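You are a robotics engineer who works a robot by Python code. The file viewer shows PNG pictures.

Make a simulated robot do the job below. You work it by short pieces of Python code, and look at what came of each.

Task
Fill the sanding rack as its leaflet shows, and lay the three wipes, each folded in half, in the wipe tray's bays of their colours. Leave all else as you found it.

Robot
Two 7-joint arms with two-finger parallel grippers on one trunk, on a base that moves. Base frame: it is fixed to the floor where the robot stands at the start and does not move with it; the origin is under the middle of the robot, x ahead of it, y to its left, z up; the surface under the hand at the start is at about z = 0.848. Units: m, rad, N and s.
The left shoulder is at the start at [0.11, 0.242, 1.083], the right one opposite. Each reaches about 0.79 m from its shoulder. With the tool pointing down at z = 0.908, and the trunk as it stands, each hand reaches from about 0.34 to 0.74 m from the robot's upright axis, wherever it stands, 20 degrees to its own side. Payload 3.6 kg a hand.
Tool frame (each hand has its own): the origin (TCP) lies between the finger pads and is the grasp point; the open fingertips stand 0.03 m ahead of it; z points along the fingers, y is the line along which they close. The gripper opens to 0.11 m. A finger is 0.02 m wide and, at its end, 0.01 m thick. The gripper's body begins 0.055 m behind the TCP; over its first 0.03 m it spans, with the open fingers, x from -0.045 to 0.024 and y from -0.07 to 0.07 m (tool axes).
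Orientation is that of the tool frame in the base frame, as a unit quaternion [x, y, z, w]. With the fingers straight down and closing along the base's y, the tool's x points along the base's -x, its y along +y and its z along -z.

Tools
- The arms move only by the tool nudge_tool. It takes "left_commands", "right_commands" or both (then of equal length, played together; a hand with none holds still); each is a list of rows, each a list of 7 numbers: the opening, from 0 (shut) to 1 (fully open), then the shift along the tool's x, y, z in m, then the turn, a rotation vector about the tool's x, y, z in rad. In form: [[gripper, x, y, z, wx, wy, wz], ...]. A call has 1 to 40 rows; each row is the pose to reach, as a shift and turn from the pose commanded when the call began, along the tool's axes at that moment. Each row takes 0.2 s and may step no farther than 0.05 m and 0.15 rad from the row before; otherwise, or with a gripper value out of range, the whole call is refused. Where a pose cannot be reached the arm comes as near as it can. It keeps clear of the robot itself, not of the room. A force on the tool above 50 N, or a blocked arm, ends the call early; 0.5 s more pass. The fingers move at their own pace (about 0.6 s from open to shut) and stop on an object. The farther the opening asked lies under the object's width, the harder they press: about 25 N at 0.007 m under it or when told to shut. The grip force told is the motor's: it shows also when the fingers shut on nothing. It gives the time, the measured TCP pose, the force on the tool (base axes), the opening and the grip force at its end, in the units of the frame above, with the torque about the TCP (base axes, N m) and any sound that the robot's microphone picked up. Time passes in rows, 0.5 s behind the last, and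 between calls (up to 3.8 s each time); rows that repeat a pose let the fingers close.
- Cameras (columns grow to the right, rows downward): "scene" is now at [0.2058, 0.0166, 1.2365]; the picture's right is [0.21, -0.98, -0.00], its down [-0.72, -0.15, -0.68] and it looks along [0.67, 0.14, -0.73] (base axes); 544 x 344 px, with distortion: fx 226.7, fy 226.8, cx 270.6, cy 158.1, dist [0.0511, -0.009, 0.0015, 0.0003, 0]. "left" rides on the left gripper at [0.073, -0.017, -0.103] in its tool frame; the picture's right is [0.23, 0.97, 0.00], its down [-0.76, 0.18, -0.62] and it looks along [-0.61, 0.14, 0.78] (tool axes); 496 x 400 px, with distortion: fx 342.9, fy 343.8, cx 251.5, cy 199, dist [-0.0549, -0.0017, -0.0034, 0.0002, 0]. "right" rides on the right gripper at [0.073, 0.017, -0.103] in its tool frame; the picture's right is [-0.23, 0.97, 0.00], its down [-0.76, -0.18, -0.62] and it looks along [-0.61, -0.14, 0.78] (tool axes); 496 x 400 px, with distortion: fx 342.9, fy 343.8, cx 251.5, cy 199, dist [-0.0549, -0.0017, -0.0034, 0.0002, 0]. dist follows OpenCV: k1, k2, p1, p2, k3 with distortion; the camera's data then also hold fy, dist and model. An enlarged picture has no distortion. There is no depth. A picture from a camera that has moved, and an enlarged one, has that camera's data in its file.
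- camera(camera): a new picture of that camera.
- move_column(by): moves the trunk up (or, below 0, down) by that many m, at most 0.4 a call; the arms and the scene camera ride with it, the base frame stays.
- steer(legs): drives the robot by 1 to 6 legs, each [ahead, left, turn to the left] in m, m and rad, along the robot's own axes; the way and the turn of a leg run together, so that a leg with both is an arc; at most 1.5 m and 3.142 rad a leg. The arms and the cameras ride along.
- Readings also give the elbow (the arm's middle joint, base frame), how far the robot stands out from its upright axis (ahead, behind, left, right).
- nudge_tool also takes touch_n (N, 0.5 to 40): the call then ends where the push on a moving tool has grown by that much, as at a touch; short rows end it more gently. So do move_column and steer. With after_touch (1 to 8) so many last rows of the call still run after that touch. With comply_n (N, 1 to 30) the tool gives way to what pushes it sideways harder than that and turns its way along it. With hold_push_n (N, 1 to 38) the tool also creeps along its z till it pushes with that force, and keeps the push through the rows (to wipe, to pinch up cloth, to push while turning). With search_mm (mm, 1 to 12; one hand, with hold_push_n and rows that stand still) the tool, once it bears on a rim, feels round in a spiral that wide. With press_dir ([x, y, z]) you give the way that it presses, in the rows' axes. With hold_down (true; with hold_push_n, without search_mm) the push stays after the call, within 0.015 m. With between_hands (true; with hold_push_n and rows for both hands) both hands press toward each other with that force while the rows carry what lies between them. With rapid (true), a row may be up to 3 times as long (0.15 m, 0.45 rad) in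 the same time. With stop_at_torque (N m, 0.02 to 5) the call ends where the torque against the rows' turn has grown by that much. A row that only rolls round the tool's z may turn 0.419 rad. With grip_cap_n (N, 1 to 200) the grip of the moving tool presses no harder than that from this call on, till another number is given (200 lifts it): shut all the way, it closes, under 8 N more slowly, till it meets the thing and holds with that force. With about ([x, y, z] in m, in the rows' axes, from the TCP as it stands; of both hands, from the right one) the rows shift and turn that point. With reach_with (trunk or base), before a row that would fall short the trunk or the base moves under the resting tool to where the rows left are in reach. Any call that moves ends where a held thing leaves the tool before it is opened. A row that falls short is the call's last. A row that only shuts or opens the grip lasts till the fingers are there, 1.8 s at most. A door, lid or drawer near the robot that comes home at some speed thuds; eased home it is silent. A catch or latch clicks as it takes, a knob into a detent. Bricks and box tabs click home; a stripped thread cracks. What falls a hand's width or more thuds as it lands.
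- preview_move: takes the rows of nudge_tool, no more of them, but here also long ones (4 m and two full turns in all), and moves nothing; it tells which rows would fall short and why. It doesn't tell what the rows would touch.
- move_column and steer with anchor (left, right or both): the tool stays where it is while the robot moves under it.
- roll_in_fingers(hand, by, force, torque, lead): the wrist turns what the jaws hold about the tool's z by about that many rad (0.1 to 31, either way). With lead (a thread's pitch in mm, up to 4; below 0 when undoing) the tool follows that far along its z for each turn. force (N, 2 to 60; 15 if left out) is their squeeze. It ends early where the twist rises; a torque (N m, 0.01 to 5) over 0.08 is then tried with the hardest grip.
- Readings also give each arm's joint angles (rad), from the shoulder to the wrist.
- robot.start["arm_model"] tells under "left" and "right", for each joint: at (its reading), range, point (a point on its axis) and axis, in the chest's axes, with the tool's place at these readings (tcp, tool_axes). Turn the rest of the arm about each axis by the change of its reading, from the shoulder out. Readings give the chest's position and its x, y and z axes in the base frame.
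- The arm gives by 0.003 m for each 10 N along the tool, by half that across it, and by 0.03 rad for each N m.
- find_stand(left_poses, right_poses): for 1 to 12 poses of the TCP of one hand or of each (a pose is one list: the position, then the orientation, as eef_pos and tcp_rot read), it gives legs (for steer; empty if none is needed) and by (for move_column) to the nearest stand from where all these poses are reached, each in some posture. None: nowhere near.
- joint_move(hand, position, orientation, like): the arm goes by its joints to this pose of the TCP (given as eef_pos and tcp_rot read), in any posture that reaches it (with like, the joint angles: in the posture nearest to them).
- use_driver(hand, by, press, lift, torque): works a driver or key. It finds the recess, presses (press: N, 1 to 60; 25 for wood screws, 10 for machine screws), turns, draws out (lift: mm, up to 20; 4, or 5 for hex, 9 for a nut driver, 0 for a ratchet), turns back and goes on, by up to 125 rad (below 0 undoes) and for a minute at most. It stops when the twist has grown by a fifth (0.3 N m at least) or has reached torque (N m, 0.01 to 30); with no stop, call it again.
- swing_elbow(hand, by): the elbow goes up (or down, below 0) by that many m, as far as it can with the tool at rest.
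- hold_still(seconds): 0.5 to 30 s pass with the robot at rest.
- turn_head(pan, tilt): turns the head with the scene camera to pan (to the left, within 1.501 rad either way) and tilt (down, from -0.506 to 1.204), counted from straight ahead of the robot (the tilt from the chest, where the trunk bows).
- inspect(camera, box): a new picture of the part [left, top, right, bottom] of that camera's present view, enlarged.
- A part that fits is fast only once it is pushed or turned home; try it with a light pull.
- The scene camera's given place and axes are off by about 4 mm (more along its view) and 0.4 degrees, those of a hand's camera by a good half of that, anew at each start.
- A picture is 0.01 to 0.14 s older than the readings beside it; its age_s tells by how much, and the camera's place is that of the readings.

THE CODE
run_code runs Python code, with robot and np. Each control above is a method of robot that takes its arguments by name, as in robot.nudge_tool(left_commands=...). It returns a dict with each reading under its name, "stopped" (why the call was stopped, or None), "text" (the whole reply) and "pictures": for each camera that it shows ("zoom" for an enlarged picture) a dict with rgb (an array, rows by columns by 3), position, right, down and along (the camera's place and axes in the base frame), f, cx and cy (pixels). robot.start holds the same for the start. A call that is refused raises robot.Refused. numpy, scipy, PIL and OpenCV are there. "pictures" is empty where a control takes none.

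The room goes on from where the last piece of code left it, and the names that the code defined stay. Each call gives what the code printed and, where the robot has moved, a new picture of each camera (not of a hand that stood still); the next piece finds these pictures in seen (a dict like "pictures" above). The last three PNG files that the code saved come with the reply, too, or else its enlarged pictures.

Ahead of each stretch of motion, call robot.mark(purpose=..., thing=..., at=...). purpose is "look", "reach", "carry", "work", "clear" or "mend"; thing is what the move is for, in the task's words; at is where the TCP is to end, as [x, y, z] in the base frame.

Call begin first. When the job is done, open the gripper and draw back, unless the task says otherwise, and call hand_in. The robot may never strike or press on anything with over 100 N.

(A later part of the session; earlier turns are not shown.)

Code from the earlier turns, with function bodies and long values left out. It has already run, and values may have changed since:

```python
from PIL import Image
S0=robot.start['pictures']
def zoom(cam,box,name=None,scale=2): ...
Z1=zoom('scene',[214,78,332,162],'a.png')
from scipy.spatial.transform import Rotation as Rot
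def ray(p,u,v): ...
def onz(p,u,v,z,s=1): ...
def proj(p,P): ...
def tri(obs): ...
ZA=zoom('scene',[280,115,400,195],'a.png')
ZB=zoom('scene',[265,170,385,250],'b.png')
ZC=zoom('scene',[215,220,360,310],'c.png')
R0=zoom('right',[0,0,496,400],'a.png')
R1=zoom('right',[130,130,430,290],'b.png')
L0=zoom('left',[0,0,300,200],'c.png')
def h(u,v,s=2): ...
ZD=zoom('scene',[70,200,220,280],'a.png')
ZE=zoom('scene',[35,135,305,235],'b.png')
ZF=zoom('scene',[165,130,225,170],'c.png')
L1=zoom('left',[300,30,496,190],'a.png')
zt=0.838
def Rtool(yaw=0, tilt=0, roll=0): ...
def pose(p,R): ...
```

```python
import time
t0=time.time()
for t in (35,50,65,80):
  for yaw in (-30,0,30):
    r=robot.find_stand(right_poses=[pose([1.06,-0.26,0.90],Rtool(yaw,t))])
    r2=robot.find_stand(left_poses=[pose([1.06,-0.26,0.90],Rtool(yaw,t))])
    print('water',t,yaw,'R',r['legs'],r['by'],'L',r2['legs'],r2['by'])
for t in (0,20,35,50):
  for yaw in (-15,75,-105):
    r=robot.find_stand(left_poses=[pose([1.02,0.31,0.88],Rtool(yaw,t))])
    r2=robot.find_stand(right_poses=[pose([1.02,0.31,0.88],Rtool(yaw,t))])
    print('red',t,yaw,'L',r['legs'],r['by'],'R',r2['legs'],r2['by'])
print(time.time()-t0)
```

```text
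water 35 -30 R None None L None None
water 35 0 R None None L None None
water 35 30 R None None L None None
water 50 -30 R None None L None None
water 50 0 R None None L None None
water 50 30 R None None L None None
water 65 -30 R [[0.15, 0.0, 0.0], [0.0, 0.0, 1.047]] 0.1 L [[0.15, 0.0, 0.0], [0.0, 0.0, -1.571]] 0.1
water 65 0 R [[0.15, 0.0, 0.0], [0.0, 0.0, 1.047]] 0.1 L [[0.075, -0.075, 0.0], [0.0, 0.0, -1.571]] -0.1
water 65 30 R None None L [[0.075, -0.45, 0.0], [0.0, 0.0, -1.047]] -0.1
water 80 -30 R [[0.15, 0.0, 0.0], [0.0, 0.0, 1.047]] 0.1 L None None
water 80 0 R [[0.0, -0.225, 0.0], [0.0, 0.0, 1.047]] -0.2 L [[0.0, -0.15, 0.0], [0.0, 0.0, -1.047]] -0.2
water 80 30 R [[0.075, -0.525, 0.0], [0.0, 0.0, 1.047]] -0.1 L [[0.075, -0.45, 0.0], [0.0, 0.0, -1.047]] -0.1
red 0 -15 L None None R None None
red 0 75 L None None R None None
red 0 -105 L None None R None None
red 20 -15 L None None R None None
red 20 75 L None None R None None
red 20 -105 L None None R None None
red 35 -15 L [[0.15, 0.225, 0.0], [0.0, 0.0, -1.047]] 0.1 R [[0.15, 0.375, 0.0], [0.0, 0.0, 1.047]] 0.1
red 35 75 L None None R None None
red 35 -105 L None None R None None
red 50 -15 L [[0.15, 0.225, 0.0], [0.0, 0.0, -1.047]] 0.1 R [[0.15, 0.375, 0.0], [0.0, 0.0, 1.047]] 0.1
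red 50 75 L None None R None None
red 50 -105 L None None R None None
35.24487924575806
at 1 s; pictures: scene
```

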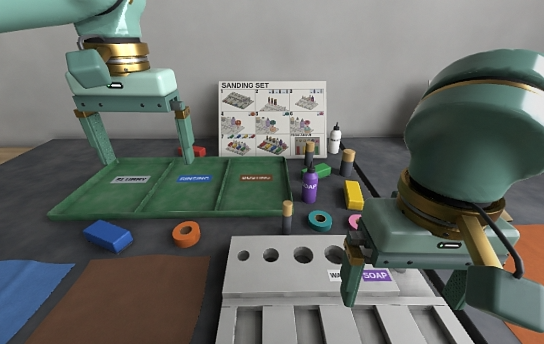

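```python
robot.mark(purpose='look',thing='wipes and table edge',at=[0.5321,0.1868,1.1204])
r=robot.turn_head(pan=0.75,tilt=1.0)
S2=robot.camera(camera='scene')['pictures']['scene']
print({a:b for a,b in S2.items() if a!='rgb'})
Image.fromarray(S2['rgb']).resize((1088,688),Image.LANCZOS).save('a.png')
```

```text
{'position': array([0.1785, 0.0478, 1.2229]), 'right': array([ 0.6813, -0.732 , -0.0004]), 'down': array([-0.6169, -0.5739, -0.5385]), 'along': array([ 0.3939,  0.3672, -0.8426]), 'f': 226.7, 'cx': 270.6, 'cy': 158.1, 'fy': 226.8, 'dist': array([ 0.0511, -0.009 ,  0.0015,  0.0003,  0.    ]), 'model': 'radial', 'age_s': 0.039}
at 3 s; pictures: scene, a.png
```

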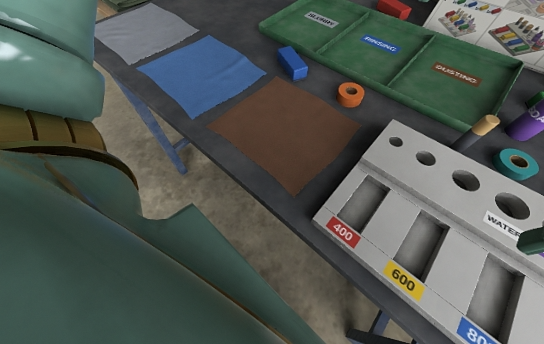

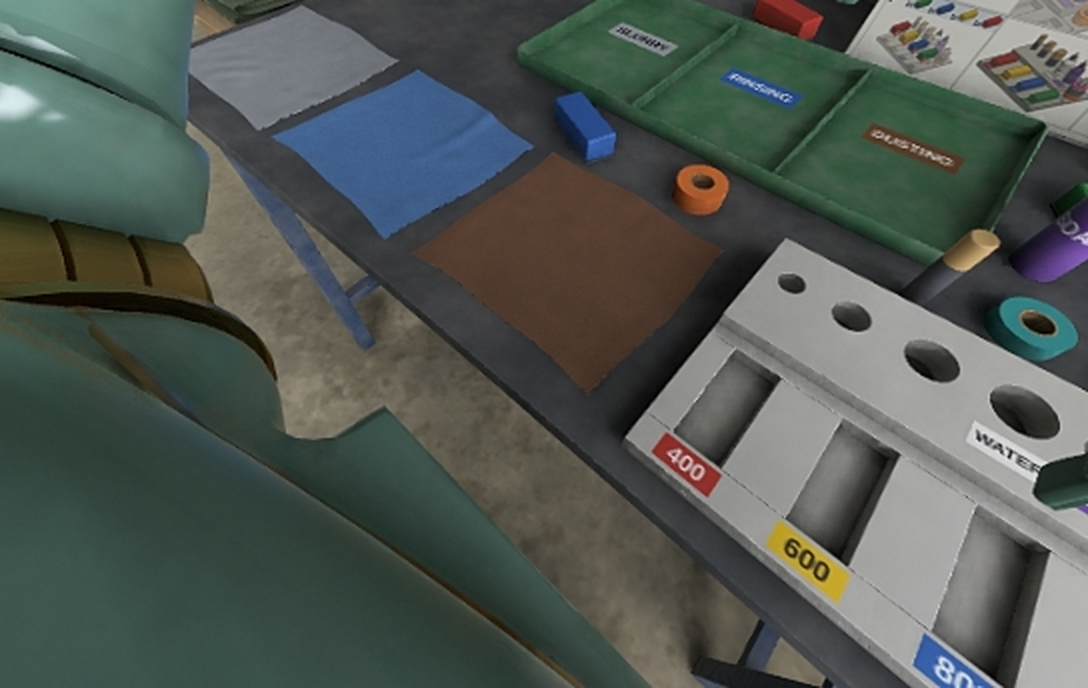

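```python
print('left foot',onz(S2,367,345,0,2),'right foot',onz(S2,700,678,0,2))
print('left foot S0',onz(S0['scene'],88,294,0),'right foot S0',onz(S0['scene'],356,327,0))
ZG=zoom('scene',[300,105,544,344],'a.png')
ZH=zoom('scene',[85,0,285,130],'b.png')
ZI=zoom('scene',[300,290,420,344],'c.png')
```

```text
left foot [0.3115 0.9022 0.    ] right foot [ 0.3237 -0.2648  0.    ]
left foot S0 [0.3099 0.9094 0.    ] right foot S0 [ 0.4332 -0.3123  0.    ]
at 3 s; pictures: a.png, b.png, c.png
```

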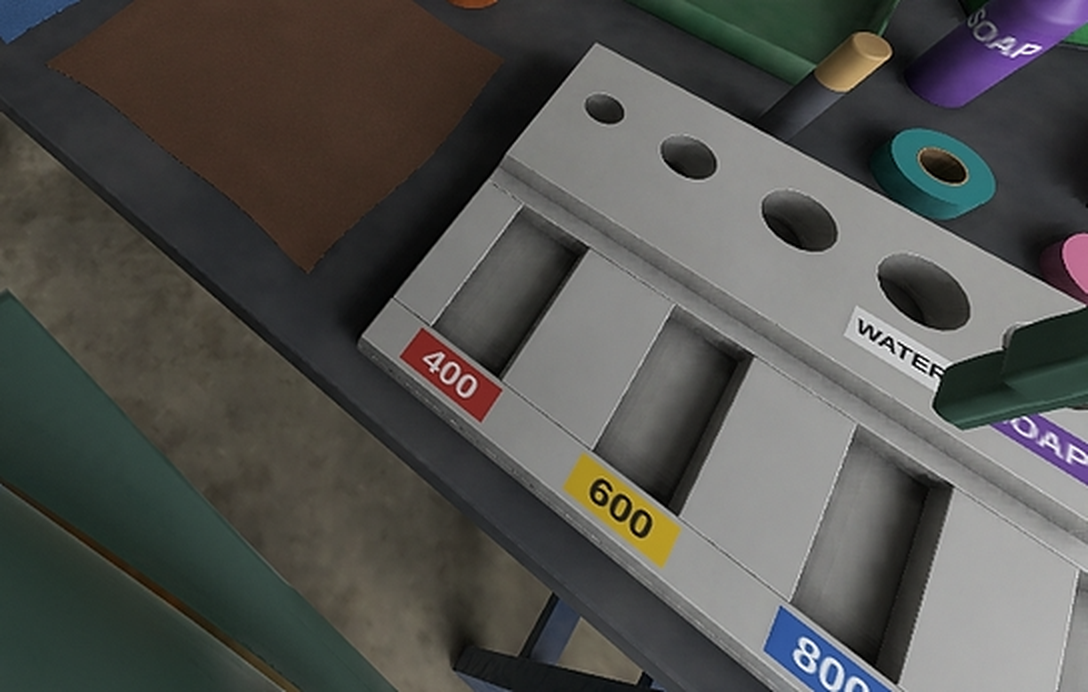

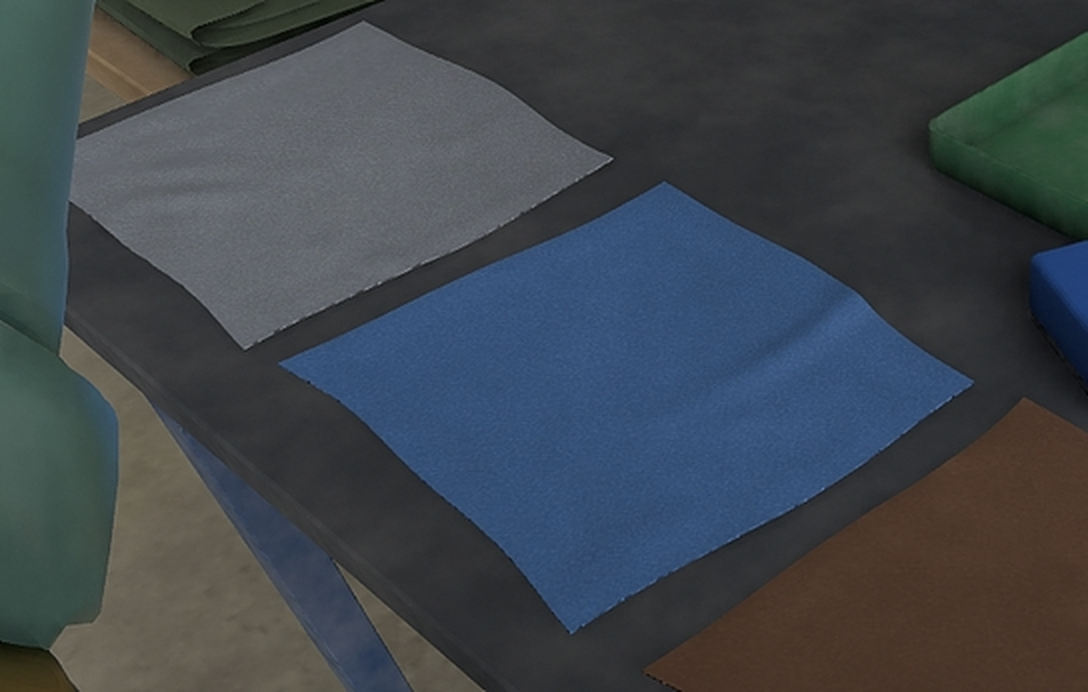

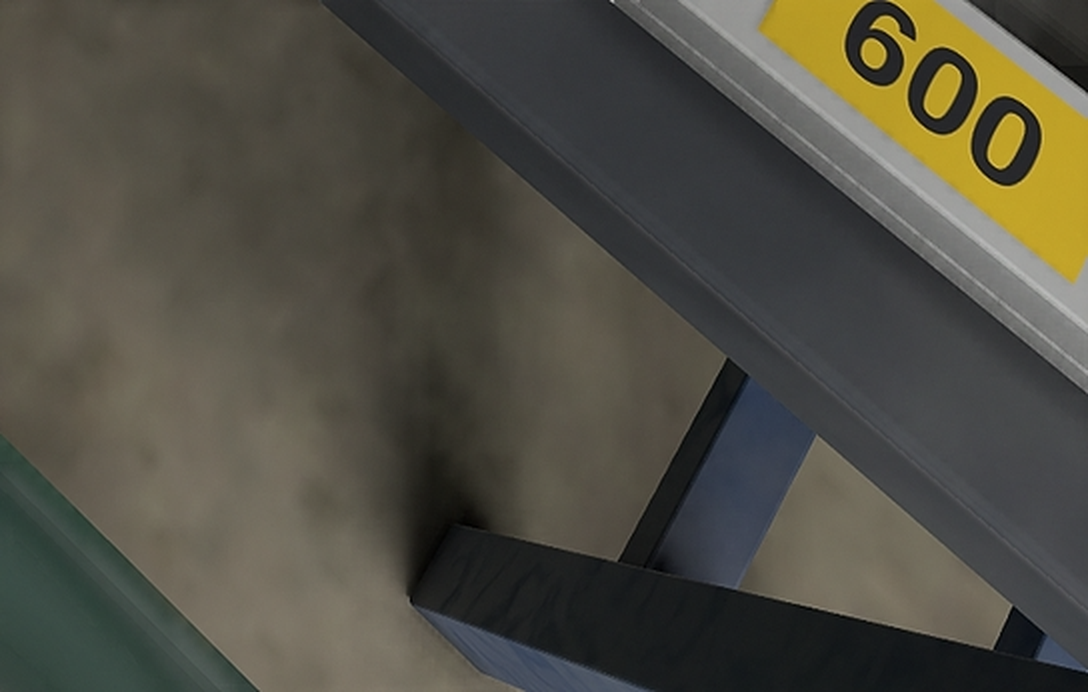

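```python
from scipy.optimize import least_squares
OBS=[]  # cam, pic, u, v, id
def ob(cam,p,d,s=2):
    for k,(u,v) in d.items(): OBS.append((cam,p,(u+0.5)/s-0.5,(v+0.5)/s-0.5,k))
ob('scene',ZC,dict(top_BL=(126,139),top_FL=(58,553),top_wTL=(841,384),top_wBL=(862,468),low_s2FR=(778,641),low_s2FL=(585,645),low_s1FL=(165,654),low_s1FR=(359,650)))
ob('scene',ZG,dict(top_BL=(597,43),top_FL=(506,153),top_wTL=(857,306),top_wBL=(844,338),low_s2FR=(753,354),low_s2FL=(674,305),low_s1FL=(521,204),low_s1FR=(589,248),
   low_s3FL=(857,425),low_s3FR=(953,484),low_s2NR=(680,517),low_s3NL=(790,603),low_s1NL=(431,325),low_s1NR=(504,383),low_s2NL=(593,451),tb_brFR=(505,62),tb_brNR=(309,273),tb_brNL=(48,65)))
ob('scene',ZD,dict(tb_brFR=(1017,471),tb_brFL=(153,482),tb_blFR=(47,506),tb_bb1=(341,447),tb_bb2=(457,352),orange=(832,279)))
ob('scene',ZH,dict(tb_brFL=(1024,398),tb_blFR=(974,382),tb_brNL=(645,670)))
ob('left',L0,dict(top_BL=(472,237),tb_brFR=(641,172),orange=(804,389)))
ob('left',L1,dict(tb_brFL=(524,301),tb_blFR=(636,294),tb_bb1=(319,304),tb_bb2=(200,428)))
ob('right',R1,dict(top_wTL=(652,306),top_wBL=(642,241),low_s2FR=(718,87),low_s3FL=(520,131),low_s3FR=(360,167)))
ob('right',R0,dict(low_s3NL=(521,9),low_s2FR=(688,232),low_s1FR=(918,180),low_s3FL=(573,257),low_s3FR=(481,278)))
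CAL={c:np.zeros(6) for c in ('scene','left','right')}
SIG={'scene':np.array([.0022,.0022,.0035,.004,.004,.004]),'left':np.array([.0012,.0012,.002,.0022,.0022,.0022])}
SIG['right']=SIG['left']
def corr(p,cam,d=None):
    d=CAL[cam] if d is None else d
    M=np.stack([p['right'],p['down'],p['along']],1)
    U,_,Vt=np.linalg.svd(M);M=U@Vt
    M2=M@Rot.from_rotvec(d[3:]).as_matrix()
    q=dict(p);q['position']=np.array(p['position'])+M@d[:3];q['right'],q['down'],q['along']=M2.T
    return q
def pproj(p,P):
    if 'dist' in p: return proj(p,P)
    D=np.atleast_2d(P)-p['position']; z=D@p['along']
    return np.stack([p['cx']+p['f']*(D@p['right'])/z,p['cy']+p['f']*(D@p['down'])/z],1)
ZG0={'top':0.876,'low':0.862,'tb':0.836}
EXTRA=[]
def BA(verbose=True):
    global PT,ZP
    ids=sorted({o[4] for o in OBS}); cams=list(CAL)
    P0=[]
    for k in ids:
        os_=[o for o in OBS if o[4]==k]; g=k.split('_')[0]
        P0.append(onz(os_[0][1],os_[0][2],os_[0][3],ZG0[g]) if g in ZG0 else tri([o[1:4] for o in os_])[0])
    gs=list(ZG0)
    x0=np.r_[np.concatenate([CAL[c] for c in cams]),[ZG0[g] for g in gs],np.ravel(P0)]
    n=18+len(gs)
    def res(x):
        P=x[n:].reshape(-1,3);r=[];cache={}
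        for c,p,u,v,k in OBS:
            if id(p) not in cache: cache[id(p)]=corr(p,c,x[6*cams.index(c):6*cams.index(c)+6])
            q=cache[id(p)];X=P[ids.index(k)]
            dist=np.linalg.norm(X-q['position'])
            s=np.hypot(0.7,0.0004*q['f']/dist)
            r+=list((pproj(q,X)[0]-[u,v])/s)
        for i,c in enumerate(cams): r+=list(x[6*i:6*i+6]/SIG[c])
        for i,k in enumerate(ids):
            g=k.split('_')[0]
            if g in gs: r.append((P[i,2]-x[18+gs.index(g)])/(0.0015 if g=='tb' else 0.0003))
        for f in EXTRA: r+=list(f(dict(zip(ids,P)),{c:x[6*i:6*i+6] for i,c in enumerate(cams)},dict(zip(gs,x[18:n]))))
        return np.array(r)
    s=least_squares(res,x0,loss='soft_l1',x_scale=0.001)
    for i,c in enumerate(cams): CAL[c]=s.x[6*i:6*i+6]
    ZP=dict(zip(gs,s.x[18:n]));PT=dict(zip(ids,s.x[n:].reshape(-1,3)))
    cov=np.linalg.pinv(s.jac.T@s.jac);sd=np.sqrt(np.diag(cov))
    if verbose:
        for i,c in enumerate(cams): print(c,CAL[c]*1000,'+-',(sd[6*i:6*i+6]*1000).round(1))
        print(ZP,sd[18:n]); r=res(s.x)[:2*len(OBS)].reshape(-1,2)
        print('rms',np.sqrt((r**2).mean()),[(o[0],o[4],e.round(1)) for o,e in zip(OBS,r) if np.abs(e).max()>1.8])
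BA()
for k,v in PT.items(): print(k,v)
```

```text
scene [ 0.1231 -0.7112  2.2054  1.5158  2.7219 -1.3468] +- [1.2 1.2 1.  2.2 2.1 1.5]
left [ 0.5574 -0.584  -0.2217  0.7909  0.7021 -0.0496] +- [1.2 1.3 1.6 2.3 2.2 2. ]
right [-3.0019  0.9966 -0.8815 -0.8082 -1.1328 -0.1023] +- [1.2 0.9 1.7 2.3 2.5 2.1]
{'top': np.float64(0.8743921996862062), 'low': np.float64(0.8588437303771985), 'tb': np.float64(0.8379699789167642)} [0.0024 0.0025 0.0032]
rms 0.3836366849091102 []
low_s1FL [0.4445 0.056  0.8588]
low_s1FR [0.4453 0.012  0.8588]
low_s1NL [0.3429 0.054  0.8588]
low_s1NR [0.3429 0.008  0.8588]
low_s2FL [ 0.4463 -0.0395  0.8588]
low_s2FR [ 0.4474 -0.0834  0.8588]
low_s2NL [ 0.3441 -0.0421  0.8588]
low_s2NR [ 0.3454 -0.0864  0.8588]
low_s3FL [ 0.4479 -0.1348  0.8589]
low_s3FR [ 0.4492 -0.1781  0.8589]
low_s3NL [ 0.3463 -0.1371  0.8588]
orange [0.6105 0.1949 0.8624]
tb_bb1 [0.5675 0.3306 0.8383]
tb_bb2 [0.6039 0.3151 0.8377]
tb_blFR [0.5481 0.4037 0.8378]
tb_brFL [0.5557 0.3782 0.8381]
tb_brFR [0.5593 0.1285 0.838 ]
tb_brNL [0.3241 0.3752 0.838 ]
tb_brNR [0.3288 0.1272 0.838 ]
top_BL [0.5803 0.0835 0.8744]
top_FL [0.4583 0.0812 0.8744]
top_wBL [ 0.4788 -0.1083  0.8744]
top_wTL [ 0.501  -0.1079  0.8744]
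at 3 s; pictures: none, as the robot has not moved
```

```python
from scipy.ndimage import map_coordinates, gaussian_filter
from PIL import ImageDraw
def circ(x,y,z,r,a0=0,a1=360,n=48):
    a=np.radians(np.linspace(a0,a1,n,endpoint=(a1-a0<360)));return np.stack([x+r*np.cos(a),y+r*np.sin(a),np.full(n,z)],1)
def edgefit(model,x0,views,rng=(5,3,2),free=None,thr=3,prior=None):
    # model(x,pic)-> list of polylines (N,3); views: list of corrected pics
    x=np.array(x0,float); free=list(range(len(x))) if free is None else free
    ims=[gaussian_filter(p['rgb'].astype(float),(0.7,0.7,0)) for p in views]
    for R in rng:
        T=[]
        for p,im in zip(views,ims):
            ls=[pproj(p,l) for l in model(x,p)]
            if not ls: T.append(None); continue
            uv=np.vstack(ls); t=np.vstack([np.gradient(l,axis=0) for l in ls]); t/=np.linalg.norm(t,axis=1)[:,None]+1e-12
            nr=np.stack([-t[:,1],t[:,0]],1); s=np.arange(-R-1,R+1.01,0.25)
            pts=uv[:,None,:]+s[None,:,None]*nr[:,None,:]
            val=np.stack([map_coordinates(im[...,c],[pts[...,1],pts[...,0]],order=1,mode='nearest') for c in range(3)],-1)
            g=np.linalg.norm(val[:,4:]-val[:,:-4],axis=-1); ss=s[2:-2]
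            j=(g*np.exp(-0.5*(ss/(1.2*R))**2)).argmax(1); gm=g[np.arange(len(j)),j]
            H,W=im.shape[:2]
            ok=(gm>thr)&(uv[:,0]>2)&(uv[:,0]<W-3)&(uv[:,1]>2)&(uv[:,1]<H-3)
            T.append((uv+ss[j][:,None]*nr,nr,ok))
        def res(y):
            xx=x.copy();xx[free]=y;r=[]
            for p,t in zip(views,T):
                if t is None: continue
                uv=np.vstack([pproj(p,l) for l in model(xx,p)])
                r.append((((uv-t[0])*t[1]).sum(1))[t[2]])
            if prior is not None: r.append(np.atleast_1d(prior(xx)))
            return np.concatenate(r)
        s=least_squares(res,x[free],loss='cauchy',f_scale=0.6,x_scale=0.001); x[free]=s.x
    return x,float(np.median(np.abs(s.fun)))
def draw(p,lines,name,s=2,col=(255,0,0),crop=None):
    im=Image.fromarray(p['rgb']);im=im.resize((im.width*s,im.height*s),Image.LANCZOS);d=ImageDraw.Draw(im)
    for l in lines:
        l=np.atleast_2d(l)
        if (((l-p['position'])@p['along'])<0.01).any(): continue
        uv=(pproj(p,l)+0.5)*s-0.5
        if len(uv)==1: u,v=uv[0]; d.line([u-4,v,u+4,v],fill=col);d.line([u,v-4,u,v+4],fill=col)
        else: d.line([tuple(a) for a in uv],fill=col,width=1)
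    if crop: im=im.crop(crop)
    if name: im.save(name)
    return im
sc=lambda p:corr(p,'scene'); lc=lambda p:corr(p,'left'); rc=lambda p:corr(p,'right')
mcirc=lambda x,p:[circ(*x)]
H={}
for k,(views,u,v,r) in dict(h1=([sc(ZC),sc(ZG)],214,282,.0125),h2=([sc(ZC),sc(ZG)],420,280,.016),h3=([sc(ZC),sc(ZG),rc(R1)],662,276,.02),h4=([sc(ZG),rc(R1)],924,291,.021),h5=([rc(R1)],386,444,.02)).items():
    c=onz(views[0],u,v,ZP['top'],2)
    for vw in views:
        print(k,edgefit(mcirc,[c[0],c[1],ZP['top'],r],[vw],free=[0,1,3]))
    H[k]=edgefit(mcirc,[c[0],c[1],ZP['top'],r],views,free=[0,1,3])[0]
draw(sc(ZC),[circ(*x) for x in H.values()],'a.png');draw(rc(R1),[circ(*x) for x in H.values()],'b.png')
```

```text
h1 (array([0.5314, 0.0528, 0.8744, 0.0122]), 0.20656627143913814)
h1 (array([0.5315, 0.0532, 0.8744, 0.0121]), 0.024926406378809527)
h2 (array([ 0.5324, -0.0021,  0.8744,  0.0161]), 0.24184772648071087)
h2 (array([ 0.5324, -0.0017,  0.8744,  0.0161]), 0.21511006249395997)
h3 (array([ 0.5337, -0.067 ,  0.8744,  0.0201]), 0.02069383095862838)
h3 (array([ 0.5337, -0.0668,  0.8744,  0.02  ]), 0.004308443545058289)
h3 (array([ 0.5328, -0.0679,  0.8744,  0.0198]), 0.24201981902737654)
h4 (array([ 0.5349, -0.1317,  0.8744,  0.022 ]), 0.015808135864035414)
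h4 (array([ 0.5342, -0.1324,  0.8744,  0.0218]), 0.24011883786427263)
h5 (array([ 0.5353, -0.1919,  0.8744,  0.0218]), 0.20767782523739128)
at 3 s; pictures: a.png, b.png
```

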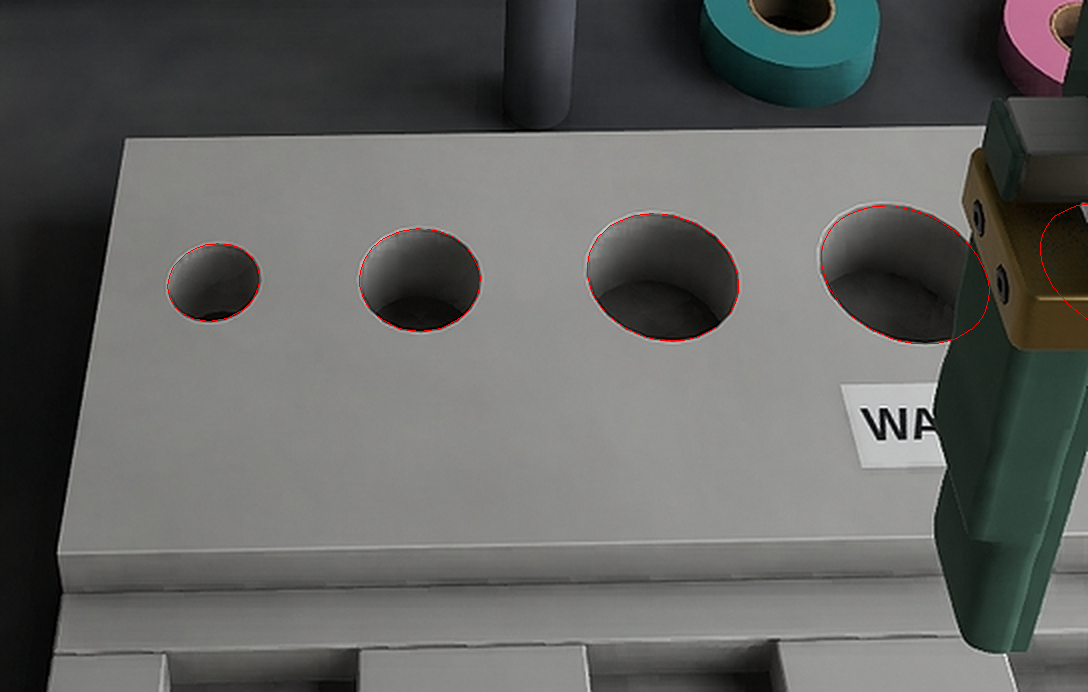

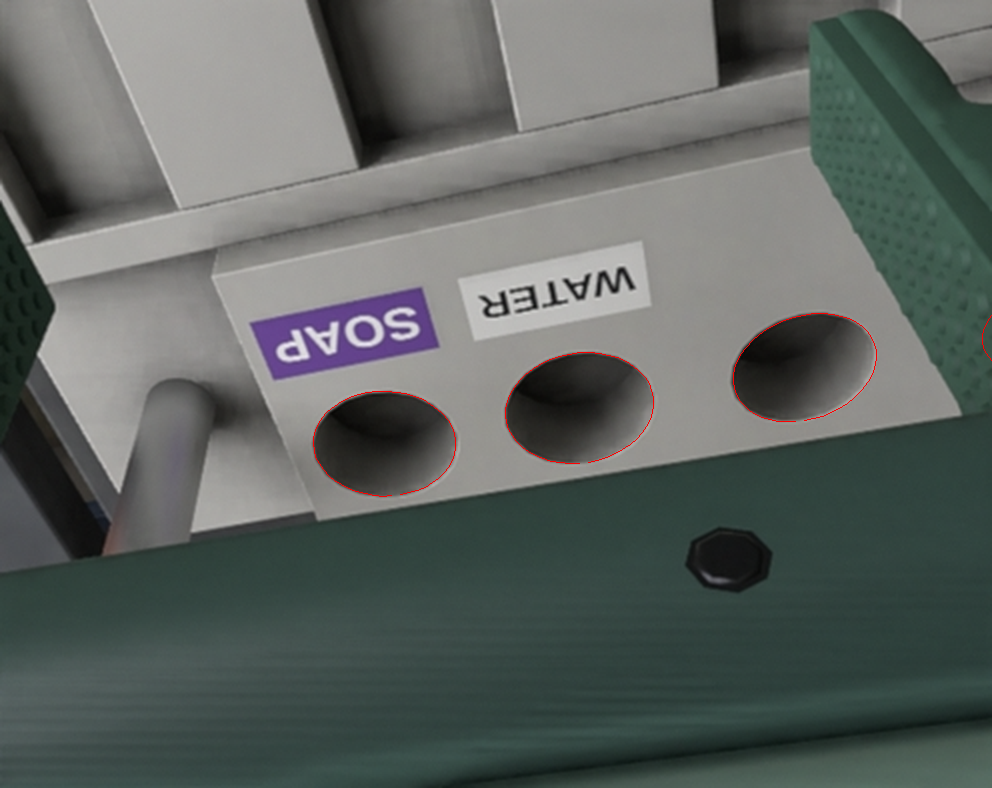

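```python
def cyl_lines(x,y,z0,z1,r,p,top=True,bot=True,m=0.004):
    c=p['position']; d=np.array([c[0]-x,c[1]-y]); D=np.linalg.norm(d); a=np.degrees(np.arctan2(d[1],d[0])); b=np.degrees(np.arccos(min(r/D,1)))
    L=[]
    for s in (-1,1):
        t=np.radians(a+s*b); L.append(np.stack([np.full(16,x+r*np.cos(t)),np.full(16,y+r*np.sin(t)),np.linspace(z0+m,z1-m,16)],1))
    if bot: L.append(circ(x,y,z0,r,a-b,a+b,16))
    if top: L.append(circ(x,y,z1,r-0.0005,a+b,a+360-b,16))
    return L
zt=ZP['tb']
def mcyl(top=True,bot=True): return lambda x,p: cyl_lines(x[0],x[1],x[4],x[4]+x[3],x[2],p,top,bot)
def height(p,xy,u,v,s=2):
    o,d=ray(p,(u+.5)/s-.5,(v+.5)/s-.5); t=(np.array(xy[:2])-o[:2])@d[:2]/(d[:2]@d[:2]); return o[2]+t*d[2]
O={}
for k,(p,b,t,r,top) in dict(small=(ZB,(213,535),(222,290),.010,1),mid=(ZA,(279,420),(294,241),.014,1),big=(ZA,(592,507),(626,315),.018,1),
     soap=(ZB,(405,255),(423,70),.02,0),water=(ZA,(491,315),(513,160),.02,0),teal=(ZB,(500,470),(505,420),.029,1),orange=(ZD,(843,340),(832,279),.027,1)).items():
    q=sc(p); c=onz(q,*b,zt,2); hh=height(q,c,*t)-zt
    x,e=edgefit(mcyl(top),[c[0],c[1],r,hh,zt],[q],free=[0,1,2,3] if top else [0,1,2],rng=(6,4,2)); O[k]=x; print(k,x,e)
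print('water tip',height(sc(ZA),O['water'],526,62)-zt,'cap top',height(sc(ZA),O['water'],521,103)-zt,'cap bot',height(sc(ZA),O['water'],518,127)-zt)
print('soap tip',height(sc(ZA),O['soap'],309,402)-zt,'cap top',height(sc(ZA),O['soap'],303,456)-zt,'cap bot',height(sc(ZA),O['soap'],300,488)-zt)
for p,n in ((ZA,'a.png'),(ZB,'b.png')):
    draw(sc(p),sum([mcyl()(x,sc(p)) for x in O.values()],[]),n)
draw(lc(L0),sum([mcyl()(x,lc(L0)) for x in O.values()],[]),'c.png')
```

```text
small [ 0.6269 -0.04    0.011   0.0895  0.838 ] 0.242818114394352
mid [ 0.9588 -0.1433  0.015   0.0885  0.838 ] 0.24355586076099434
big [ 0.8913 -0.2602  0.019   0.0886  0.838 ] 0.2238515790460077
soap [ 0.7542 -0.113   0.0212  0.075   0.838 ] 0.2775809298234816
water [ 1.0674 -0.262   0.0212  0.0802  0.838 ] 0.23102500694917713
teal [ 0.6558 -0.1271  0.0289  0.0187  0.838 ] 0.22906868929934593
orange [0.6109 0.1951 0.0289 0.0249 0.838 ] 0.2162283167834131
water tip 0.12687860912368842 cap top 0.10731529132186679 cap bot 0.0956701264745291
soap tip 0.12663356673675208 cap top 0.10702267571306412 cap bot 0.09513721501700212
at 3 s; pictures: a.png, b.png, c.png
```

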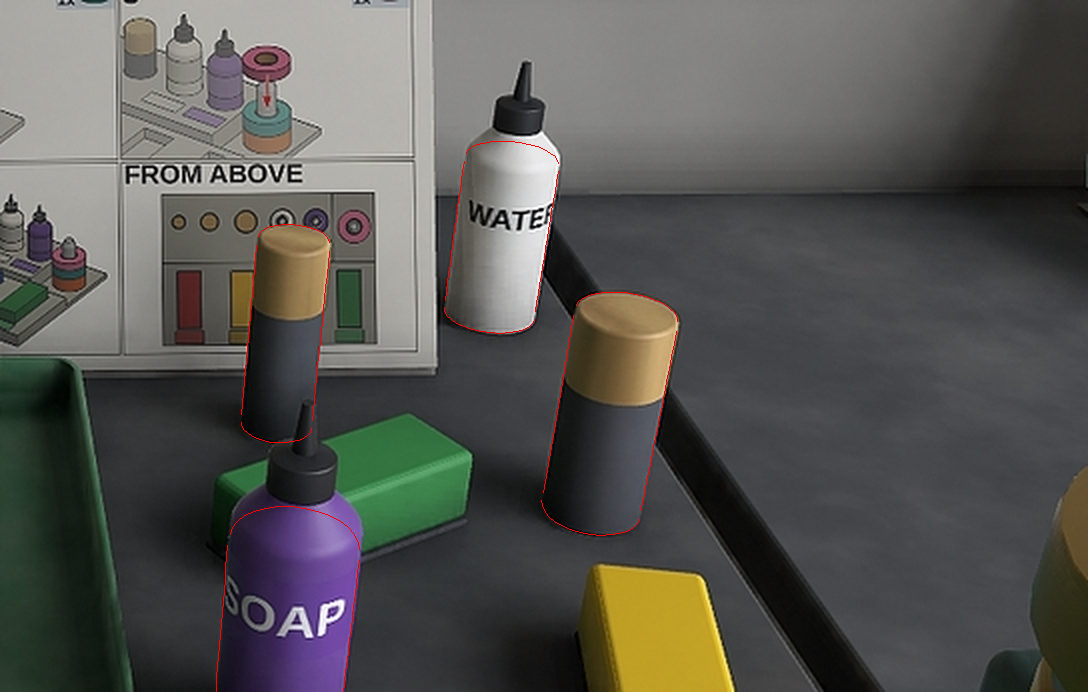

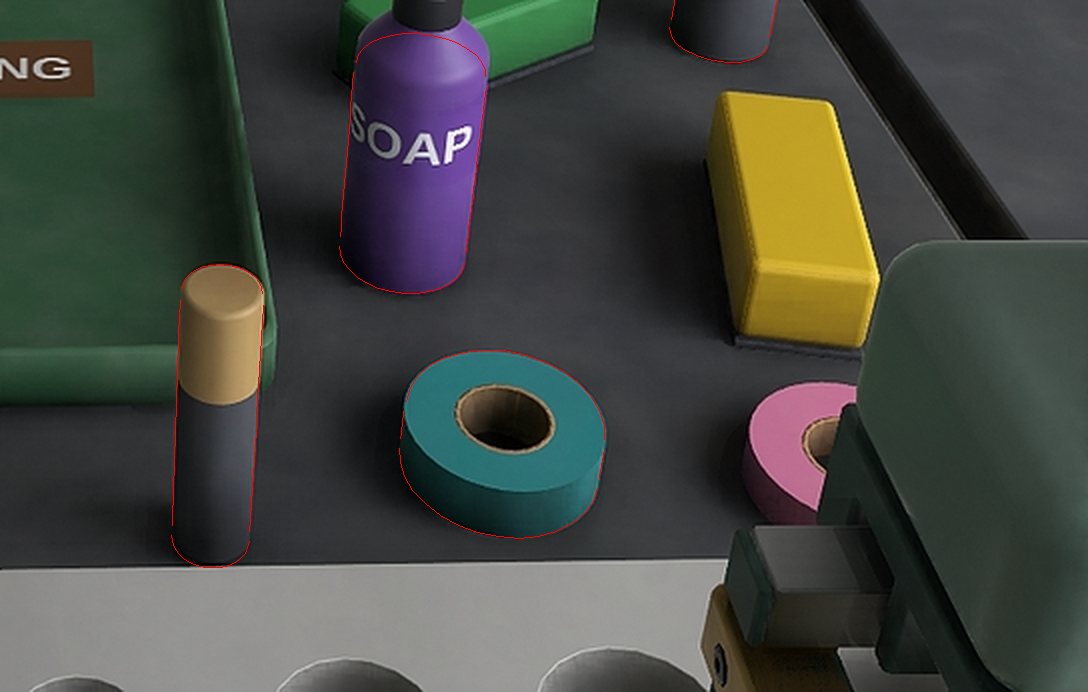

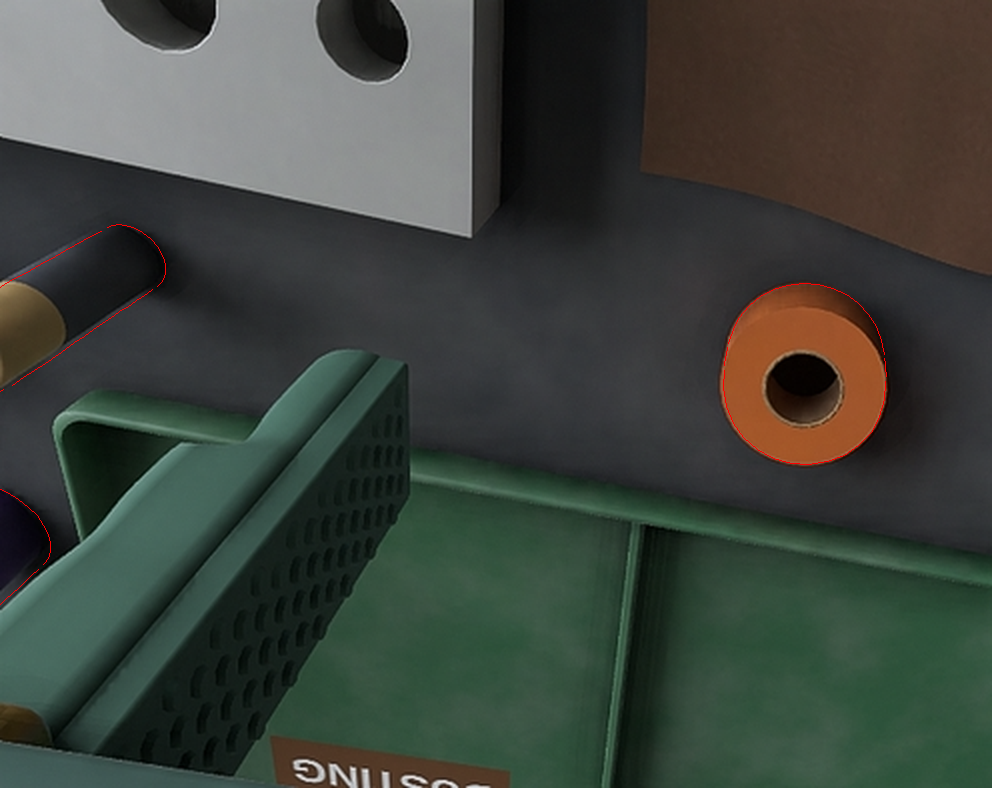

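```python
AM=robot.start['arm_model']
def rodr(a,t):
    K=np.array([[0,-a[2],a[1]],[a[2],0,-a[0]],[-a[1],a[0],0]]);return np.eye(3)+np.sin(t)*K+(1-np.cos(t))*K@K
ARM={s:dict(at=np.array(m['at']),rng=np.array(m['range']),pt=np.array(m['point']),ax=np.array(m['axis'])/np.linalg.norm(m['axis'],axis=1)[:,None],tcp=np.array(m['tcp']),R=np.array(m['tool_axes']).T) for s,m in AM.items()}
def fk(s,q):
    m=ARM[s];R=np.eye(3);t=np.zeros(3);P=[];A=[]
    for i in range(7):
        P.append(R@m['pt'][i]+t);A.append(R@m['ax'][i])
        Ri=rodr(m['ax'][i],q[i]-m['at'][i]);t=t+R@(m['pt'][i]-Ri@m['pt'][i]);R=R@Ri
    return R@m['tcp']+t,R@m['R'],np.array(P),np.array(A)
def ik(s,p,R,q0,it=60):
    m=ARM[s];q=np.array(q0,float);lo=m['rng'][:,0]+0.03;hi=m['rng'][:,1]-0.03
    for _ in range(it):
        pp,RR,P,A=fk(s,q);e=np.r_[p-pp,0.25*Rot.from_matrix(R@RR.T).as_rotvec()]
        if np.linalg.norm(e)<2e-4:break
        J=np.vstack([np.cross(A,pp-P).T,0.25*A.T]);w=np.ones(7)
        for _2 in range(2):
            Jw=J*w;dq=w*(Jw.T@np.linalg.solve(Jw@Jw.T+1e-4*np.eye(6),e))
            b=((q<=lo+1e-6)&(dq<0))|((q>=hi-1e-6)&(dq>0))
            if not b.any():break
            w[b]=0
        q=np.clip(q+dq*min(1,0.4/(np.abs(dq).max()+1e-9)),lo,hi)
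    return q,np.linalg.norm(e)
def chest(r): return np.array(r['chest position']),np.array(r['chest axes']).T
cp,cR=chest(robot.start)
for s in ARM:
    p,R,P,A=fk(s,robot.start[s+'_joint angles']);print(s,cp+cR@p,(cR@R).round(3),cp+P@cR.T)
    p,R,P,A=fk(s,np.zeros(7));print('zero',p,R.round(2),P,A.round(2))
    q=np.zeros(7)
    for e in (0.035,0.2,0.4,0.6,1,1.5,2,2.5):
        q[3]=e;P=fk(s,q)[2];print(e,np.linalg.norm(P[5]-P[1]).round(4),end='; ')
r=robot.preview_move(right_commands=[[1,-0.6,0,0.05,0,0,0]]);print(r['text']);print(r.keys())
```

```text
left [0.5308 0.1864 1.1216] [[-1.     0.001  0.   ]
 [ 0.001  1.    -0.001]
 [-0.    -0.001 -1.   ]] [[0.1093 0.1728 1.0826]
 [0.1093 0.2408 1.0826]
 [0.1732 0.2925 1.1276]
 [0.338  0.3891 1.2373]
 [0.4121 0.3367 1.2703]
 [0.5307 0.1864 1.3116]
 [0.5308 0.1864 1.2566]]
zero [ 0.0197  0.2417 -0.79  ] [[-1. -0.  0.]
 [-0.  1. -0.]
 [-0. -0. -1.]] [[ 0.0192  0.1737  0.0001]
 [ 0.0192  0.2417  0.0001]
 [ 0.0193  0.2417 -0.0936]
 [ 0.0486  0.2416 -0.3119]
 [ 0.0195  0.2417 -0.404 ]
 [ 0.0197  0.2416 -0.5999]
 [ 0.0197  0.2417 -0.6549]] [[ 0.   -1.    0.  ]
 [ 1.    0.    0.  ]
 [-0.    0.    1.  ]
 [ 0.   -1.    0.  ]
 [-0.    0.    1.  ]
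 [-0.   -0.87  0.5 ]
 [-0.    0.    1.  ]]
0.035 0.601; 0.2 0.6029; 0.4 0.5997; 0.6 0.5905; 1 0.5547; 1.5 0.4791; 2 0.3739; 2.5 0.2457; right [ 0.3827 -0.1502  1.0192] [[-1.    -0.    -0.   ]
 [-0.     1.    -0.001]
 [ 0.    -0.001 -1.   ]] [[ 0.1093 -0.1746  1.0826]
 [ 0.1093 -0.2426  1.0826]
 [ 0.1722 -0.3065  1.1095]
 [ 0.3367 -0.4345  1.1811]
 [ 0.3694 -0.3451  1.1982]
 [ 0.3828 -0.15    1.2092]
 [ 0.3827 -0.1501  1.1542]]
zero [ 0.0198 -0.2418 -0.79  ] [[-1. -0.  0.]
 [-0.  1. -0.]
 [-0. -0. -1.]] [[ 0.0192 -0.1737  0.0001]
 [ 0.0192 -0.2417  0.0001]
 [ 0.0193 -0.2417 -0.0935]
 [ 0.0486 -0.2417 -0.3119]
 [ 0.0195 -0.2417 -0.4041]
 [ 0.0197 -0.2417 -0.6   ]
 [ 0.0197 -0.2417 -0.6549]] [[ 0.   -1.    0.  ]
 [-1.    0.   -0.  ]
 [ 0.   -0.   -1.  ]
 [ 0.   -1.    0.  ]
 [ 0.   -0.   -1.  ]
 [ 0.   -0.87 -0.5 ]
 [ 0.   -0.   -1.  ]]
0.035 0.601; 0.2 0.6029; 0.4 0.5997; 0.6 0.5906; 1 0.5547; 1.5 0.4791; 2 0.3738; 2.5 0.2456; right hand would fall short: row 1 (row 1: joint 7 at its end (1 is at the shoulder); short by 0.353 m and 0.0 rad; no clear posture reaches the last pose from here; it does with the base 0.45 m ahead and 0.0 to the left; with reach_with the robot looks for a place from which the rows are in reach)
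dict_keys(['stopped', 'text', 'right hand would fall short', 'pictures'])
at 3 s; pictures: scene
```

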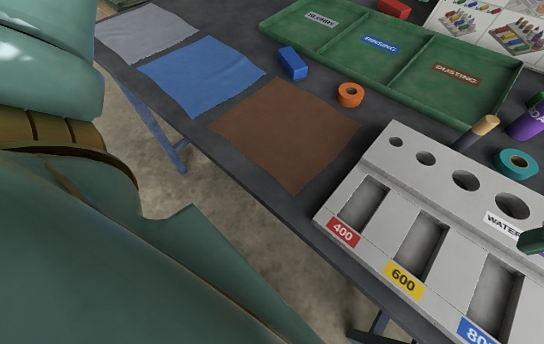

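```python
for z in (1.0,1.2,1.45):
    for x in (1.0,1.1,1.15,1.2,1.25,1.3):
        r=robot.find_stand(right_poses=[pose([x,0.3,z],Rtool(0,85))])
        print('R',z,x,r['legs'],r['by'])
        if r['legs'] is None: break
for z in (1.0,1.2,1.45):
    for x in (0.85,0.9,0.95,1.0,1.05,1.1):
        r=robot.find_stand(right_poses=[pose([x,0.05,z],Rtool(0,85))],left_poses=[pose([x,0.55,z],Rtool(0,85))])
        print('both',z,x,r['legs'],r['by'])
        if r['legs'] is None: break
```

```text
R 1.0 1.0 [[0.075, 0.225, 0.0], [0.0, 0.0, 1.047]] 0.0
R 1.0 1.1 [[0.15, 0.3, 0.0], [0.0, 0.0, 1.047]] 0.1
R 1.0 1.15 None None
R 1.2 1.0 [[0.15, 0.15, 0.0], [0.0, 0.0, 1.047]] 0.1
R 1.2 1.1 [[0.15, 0.3, 0.0], [0.0, 0.0, 1.047]] 0.1
R 1.2 1.15 [[0.15, 0.3, 0.0], [0.0, 0.0, 1.047]] 0.1
R 1.2 1.2 None None
R 1.45 1.0 [[0.15, 0.225, 0.0], [0.0, 0.0, 1.047]] 0.3
R 1.45 1.1 [[0.15, 0.225, 0.0], [0.0, 0.0, 1.571]] 0.3
R 1.45 1.15 [[0.15, 0.225, 0.0], [0.0, 0.0, 1.571]] 0.4
R 1.45 1.2 None None
both 1.0 0.85 [[0.075, 0.3, 0.0]] 0.0
both 1.0 0.9 [[0.15, 0.3, 0.0]] 0.1
both 1.0 0.95 [[0.15, 0.3, 0.0]] 0.1
both 1.0 1.0 None None
both 1.2 0.85 [[0.15, 0.15, 0.0]] 0.1
both 1.2 0.9 [[0.15, 0.3, 0.0]] 0.1
both 1.2 0.95 [[0.15, 0.3, 0.0]] 0.1
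both 1.2 1.0 None None
both 1.45 0.85 [[0.15, 0.3, 0.0]] 0.3
both 1.45 0.9 [[0.15, 0.3, 0.0]] 0.3
both 1.45 0.95 None None
at 3 s; pictures: scene
```

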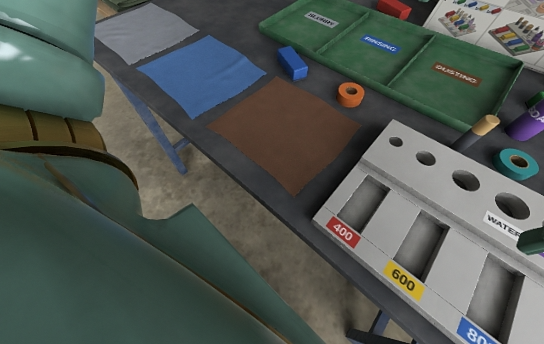

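```python
def ony(p,u,v,y,s=2):
    o,d=ray(p,(u+.5)/s-.5,(v+.5)/s-.5); return o+d*(y-o[1])/d[1]
a=onz(sc(Z1),987,662,zt,2); b=onz(sc(ZE),730,236,zt,2); print('leaflet BR',a,'BL',b)
print('TR',ony(sc(Z1),980,27,a[1]),'TL',ony(sc(Z1),95,27,b[1]))
for nm,p,r in (('right',S0['right'],robot.start),('left',S0['left'],robot.start)):
    R=Rot.from_quat(r[nm+'_tcp_rot']).as_matrix(); print(nm,R.T@(p['position']-r[nm+'_eef_pos']),R.T@p['right'],R.T@p['along'])
print(R0['position'],L0['position'])
rr=robot.camera(camera='right'); print(rr['text'],rr['pictures']['right']['position'])
print('post base',onz(rc(R1),183,402,0.846,2))
for k,(u,v) in dict(y1=(735,346),y2=(866,358),y3=(702,163)).items(): print(k,onz(sc(ZB),u,v,zt,2))
print('yellow h',height(sc(ZB),onz(sc(ZB),740,340,zt,2),757,268)-zt)
print('pink',onz(sc(ZB),846,447,zt+0.015,2))
```

```text
leaflet BR [ 1.0041 -0.2226  0.838 ] BL [1.0037 0.1993 0.838 ]
TR [ 1.1639 -0.2226  1.1005] TL [1.1376 0.1993 1.1042]
right [ 0.0741  0.0197 -0.1039] [-0.2261  0.9741 -0.0002] [-0.6075 -0.1408  0.7819]
left [ 0.0747 -0.0162 -0.1019] [0.2279 0.9737 0.001 ] [-0.6083  0.1416  0.781 ]
[ 0.3104 -0.1313  1.1219] [0.4574 0.1704 1.2229]
taken [ 0.3104 -0.1313  1.1219]
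post base [ 0.527  -0.2584  0.846 ]
y1 [ 0.7075 -0.2126  0.838 ]
y2 [ 0.7019 -0.2525  0.838 ]
y3 [ 0.8058 -0.2296  0.838 ]
yellow h 0.029418708398490256
pink [ 0.6472 -0.2245  0.853 ]
at 3 s; pictures: none, as the robot has not moved
```

```python
def toolpose(r,s): return np.array(r[s+'_eef_pos']),Rot.from_quat(r[s+'_tcp_rot']).as_matrix()
def finger_lines(p,R,w):
    L=[]
    for s in (-1,1):
        y=s*w/2
        L.append(np.array([[0.01,y,-0.04],[0.01,y,0.03],[-0.01,y,0.03],[-0.01,y,-0.04]])@R.T+p)
        L.append(np.array([[0.01,y,0.03],[0.01,y+s*0.01,0.03]])@R.T+p)
    return L
FR1=zoom('right',[70,120,190,220]);FR2=zoom('right',[340,75,460,175])
p,R=toolpose(r if False else robot.start,'right'); p=np.array([0.3843,-0.151,1.0179])
ims=[]
for z in (FR1,FR2):
    a=draw(z,finger_lines(p,R,0.1101),None,s=1); b=draw(rc(z),finger_lines(p,R,0.1101),None,s=1)
    ims+=[a,b]
W=Image.new('RGB',(992,788))
for i,im in enumerate(ims): W.paste(im,((i//2)*496,(i%2)*394))
W.save('a.png')
FL1=zoom('left',[50,75,170,175]);FL2=zoom('left',[325,130,445,230])
p,R=toolpose(robot.start,'left'); p=np.array([0.5319,0.1865,1.1208]);ims=[]
for z in (FL1,FL2):
    ims+=[draw(z,finger_lines(p,R,0.1101),None,s=1),draw(lc(z),finger_lines(p,R,0.1101),None,s=1)]
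for i,im in enumerate(ims): W.paste(im,((i//2)*496,(i%2)*394))
W.save('b.png')
```

```text
at 3 s; pictures: a.png, b.png
```

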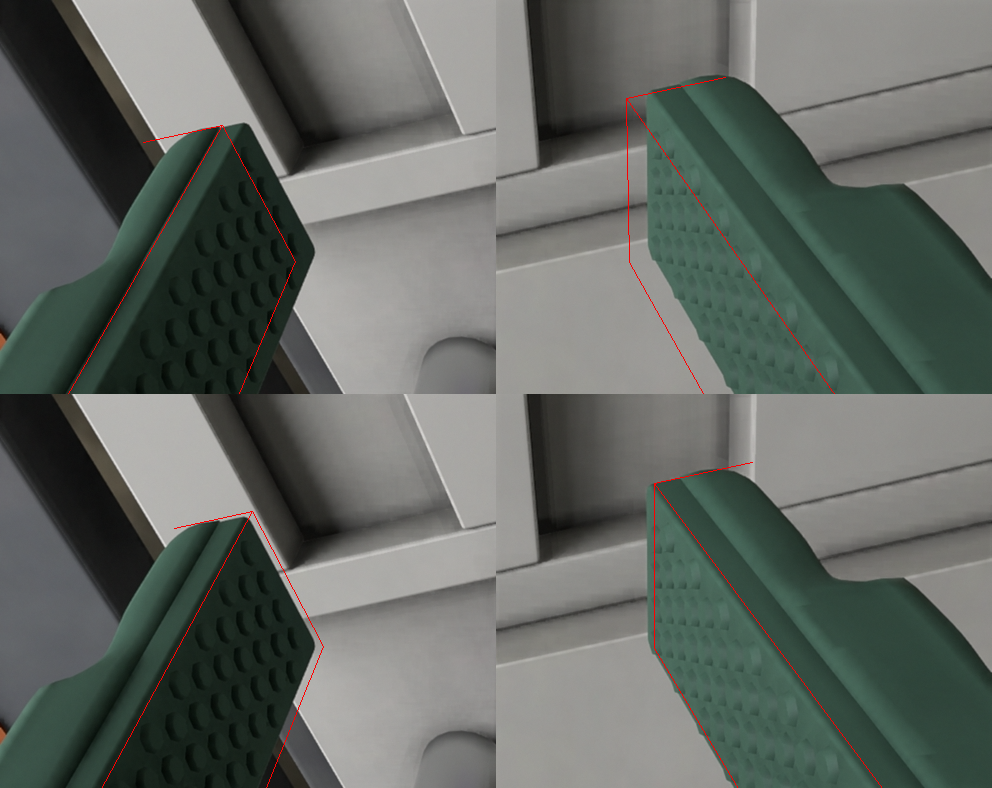

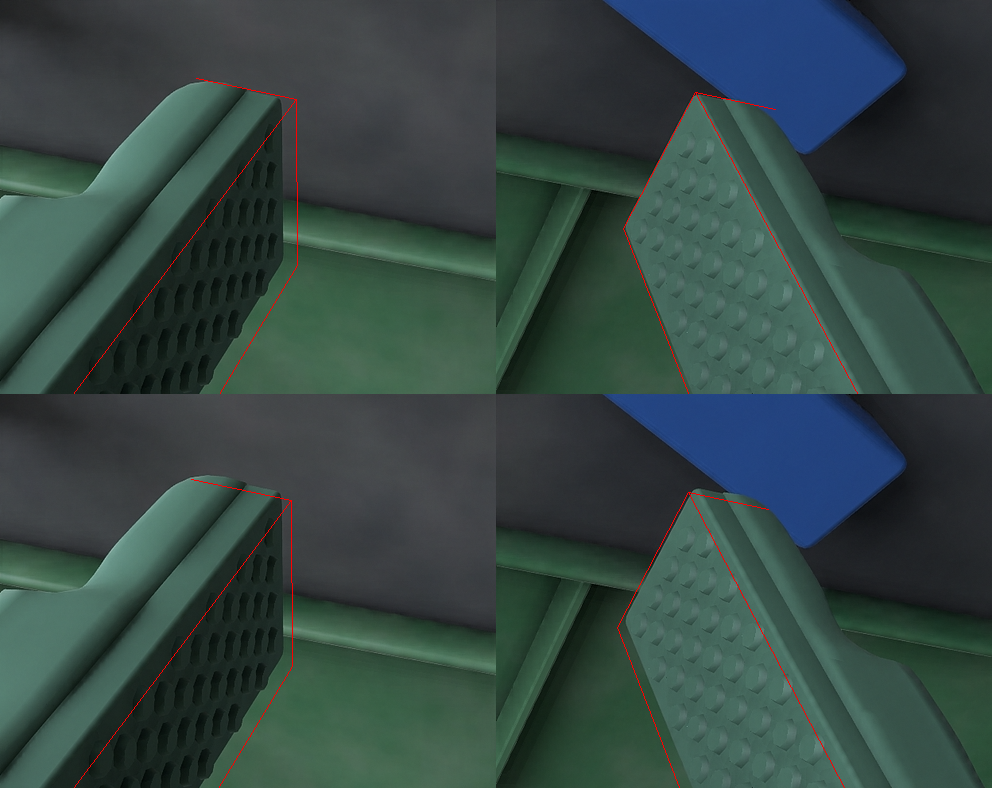

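```python
KNOWN=[]
def known(cam,pic,tp,R,d):
    for (u,v),X in d: KNOWN.append((cam,pic,u,v,tp+R@np.array(X)))
pR=np.array([0.3843,-0.151,1.0179]);RR=toolpose(robot.start,'right')[1]
pL=np.array([0.5319,0.1865,1.1208]);RL=toolpose(robot.start,'left')[1]
known('right',FR1,pR,RR,[((248,123),(.01,-.055,.03)),((316,251),(-.01,-.055,.03))])
known('right',FR2,pR,RR,[((151,92),(.01,.055,.03)),((152,256),(-.01,.055,.03))])
known('left',FL1,pL,RL,[((282,98),(.01,-.055,.03)),((282,266),(-.01,-.055,.03))])
known('left',FL2,pL,RL,[((199,93),(.01,.055,.03)),((128,228),(-.01,.055,.03))])
def ex_known(P,C,Z):
    r=[]
    for c,p,u,v,X in KNOWN:
        q=corr(p,c,C[c]); r+=list((pproj(q,X)[0]-[u,v])/(0.0005*q['f']/np.linalg.norm(X-q['position'])))
    return r
EXTRA[:]=[ex_known]
OBS[:]=[o for o in OBS if o[4]!='low_s1NR']
BA(); print(np.round(ex_known(PT,CAL,ZP),1))
for k,v in PT.items(): print(k,v)
```

```text
scene [-0.583  -0.8007  2.6998  0.9282  3.3895 -1.9274] +- [1.  1.  0.7 2.  1.8 1.1]
left [ 0.4404 -0.1161  1.8431  1.2815  2.1668  0.7272] +- [0.6 0.4 0.7 2.4 3.  1.8]
right [-1.8978  0.7186 -0.799  -1.3066 -3.876  -0.131 ] +- [0.8 0.5 0.6 2.3 4.2 1.9]
{'top': np.float64(0.873208600772216), 'low': np.float64(0.8583723056397579), 'tb': np.float64(0.8358206682008688)} [0.0015 0.0015 0.0021]
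rms 0.41903430775847944 []
[-0.1 -1.   0.7  0.8  0.2 -0.2  0.2 -0.1  0.2 -0.1  0.6  0.1 -0.4 -0.1
 -0.9  0.5]
low_s1FL [0.4448 0.0564 0.8584]
low_s1FR [0.4456 0.0123 0.8584]
low_s1NL [0.3428 0.0544 0.8584]
low_s2FL [ 0.4466 -0.0392  0.8584]
low_s2FR [ 0.4476 -0.0831  0.8583]
low_s2NL [ 0.3441 -0.0418  0.8584]
low_s2NR [ 0.3453 -0.0861  0.8584]
low_s3FL [ 0.4481 -0.1346  0.8584]
low_s3FR [ 0.4494 -0.1778  0.8584]
low_s3NL [ 0.3464 -0.1368  0.8584]
orange [0.6119 0.1958 0.8606]
tb_bb1 [0.569  0.3319 0.8362]
tb_bb2 [0.6054 0.3164 0.8356]
tb_blFR [0.5496 0.4054 0.8355]
tb_brFL [0.5572 0.3798 0.8359]
tb_brFR [0.5609 0.1292 0.8359]
tb_brNL [0.3244 0.3769 0.8358]
tb_brNR [0.3293 0.1279 0.8358]
top_BL [0.5815 0.0841 0.8732]
top_FL [0.459  0.0817 0.8732]
top_wBL [ 0.4796 -0.1082  0.8732]
top_wTL [ 0.5018 -0.1078  0.8732]
at 3 s; pictures: none, as the robot has not moved
```

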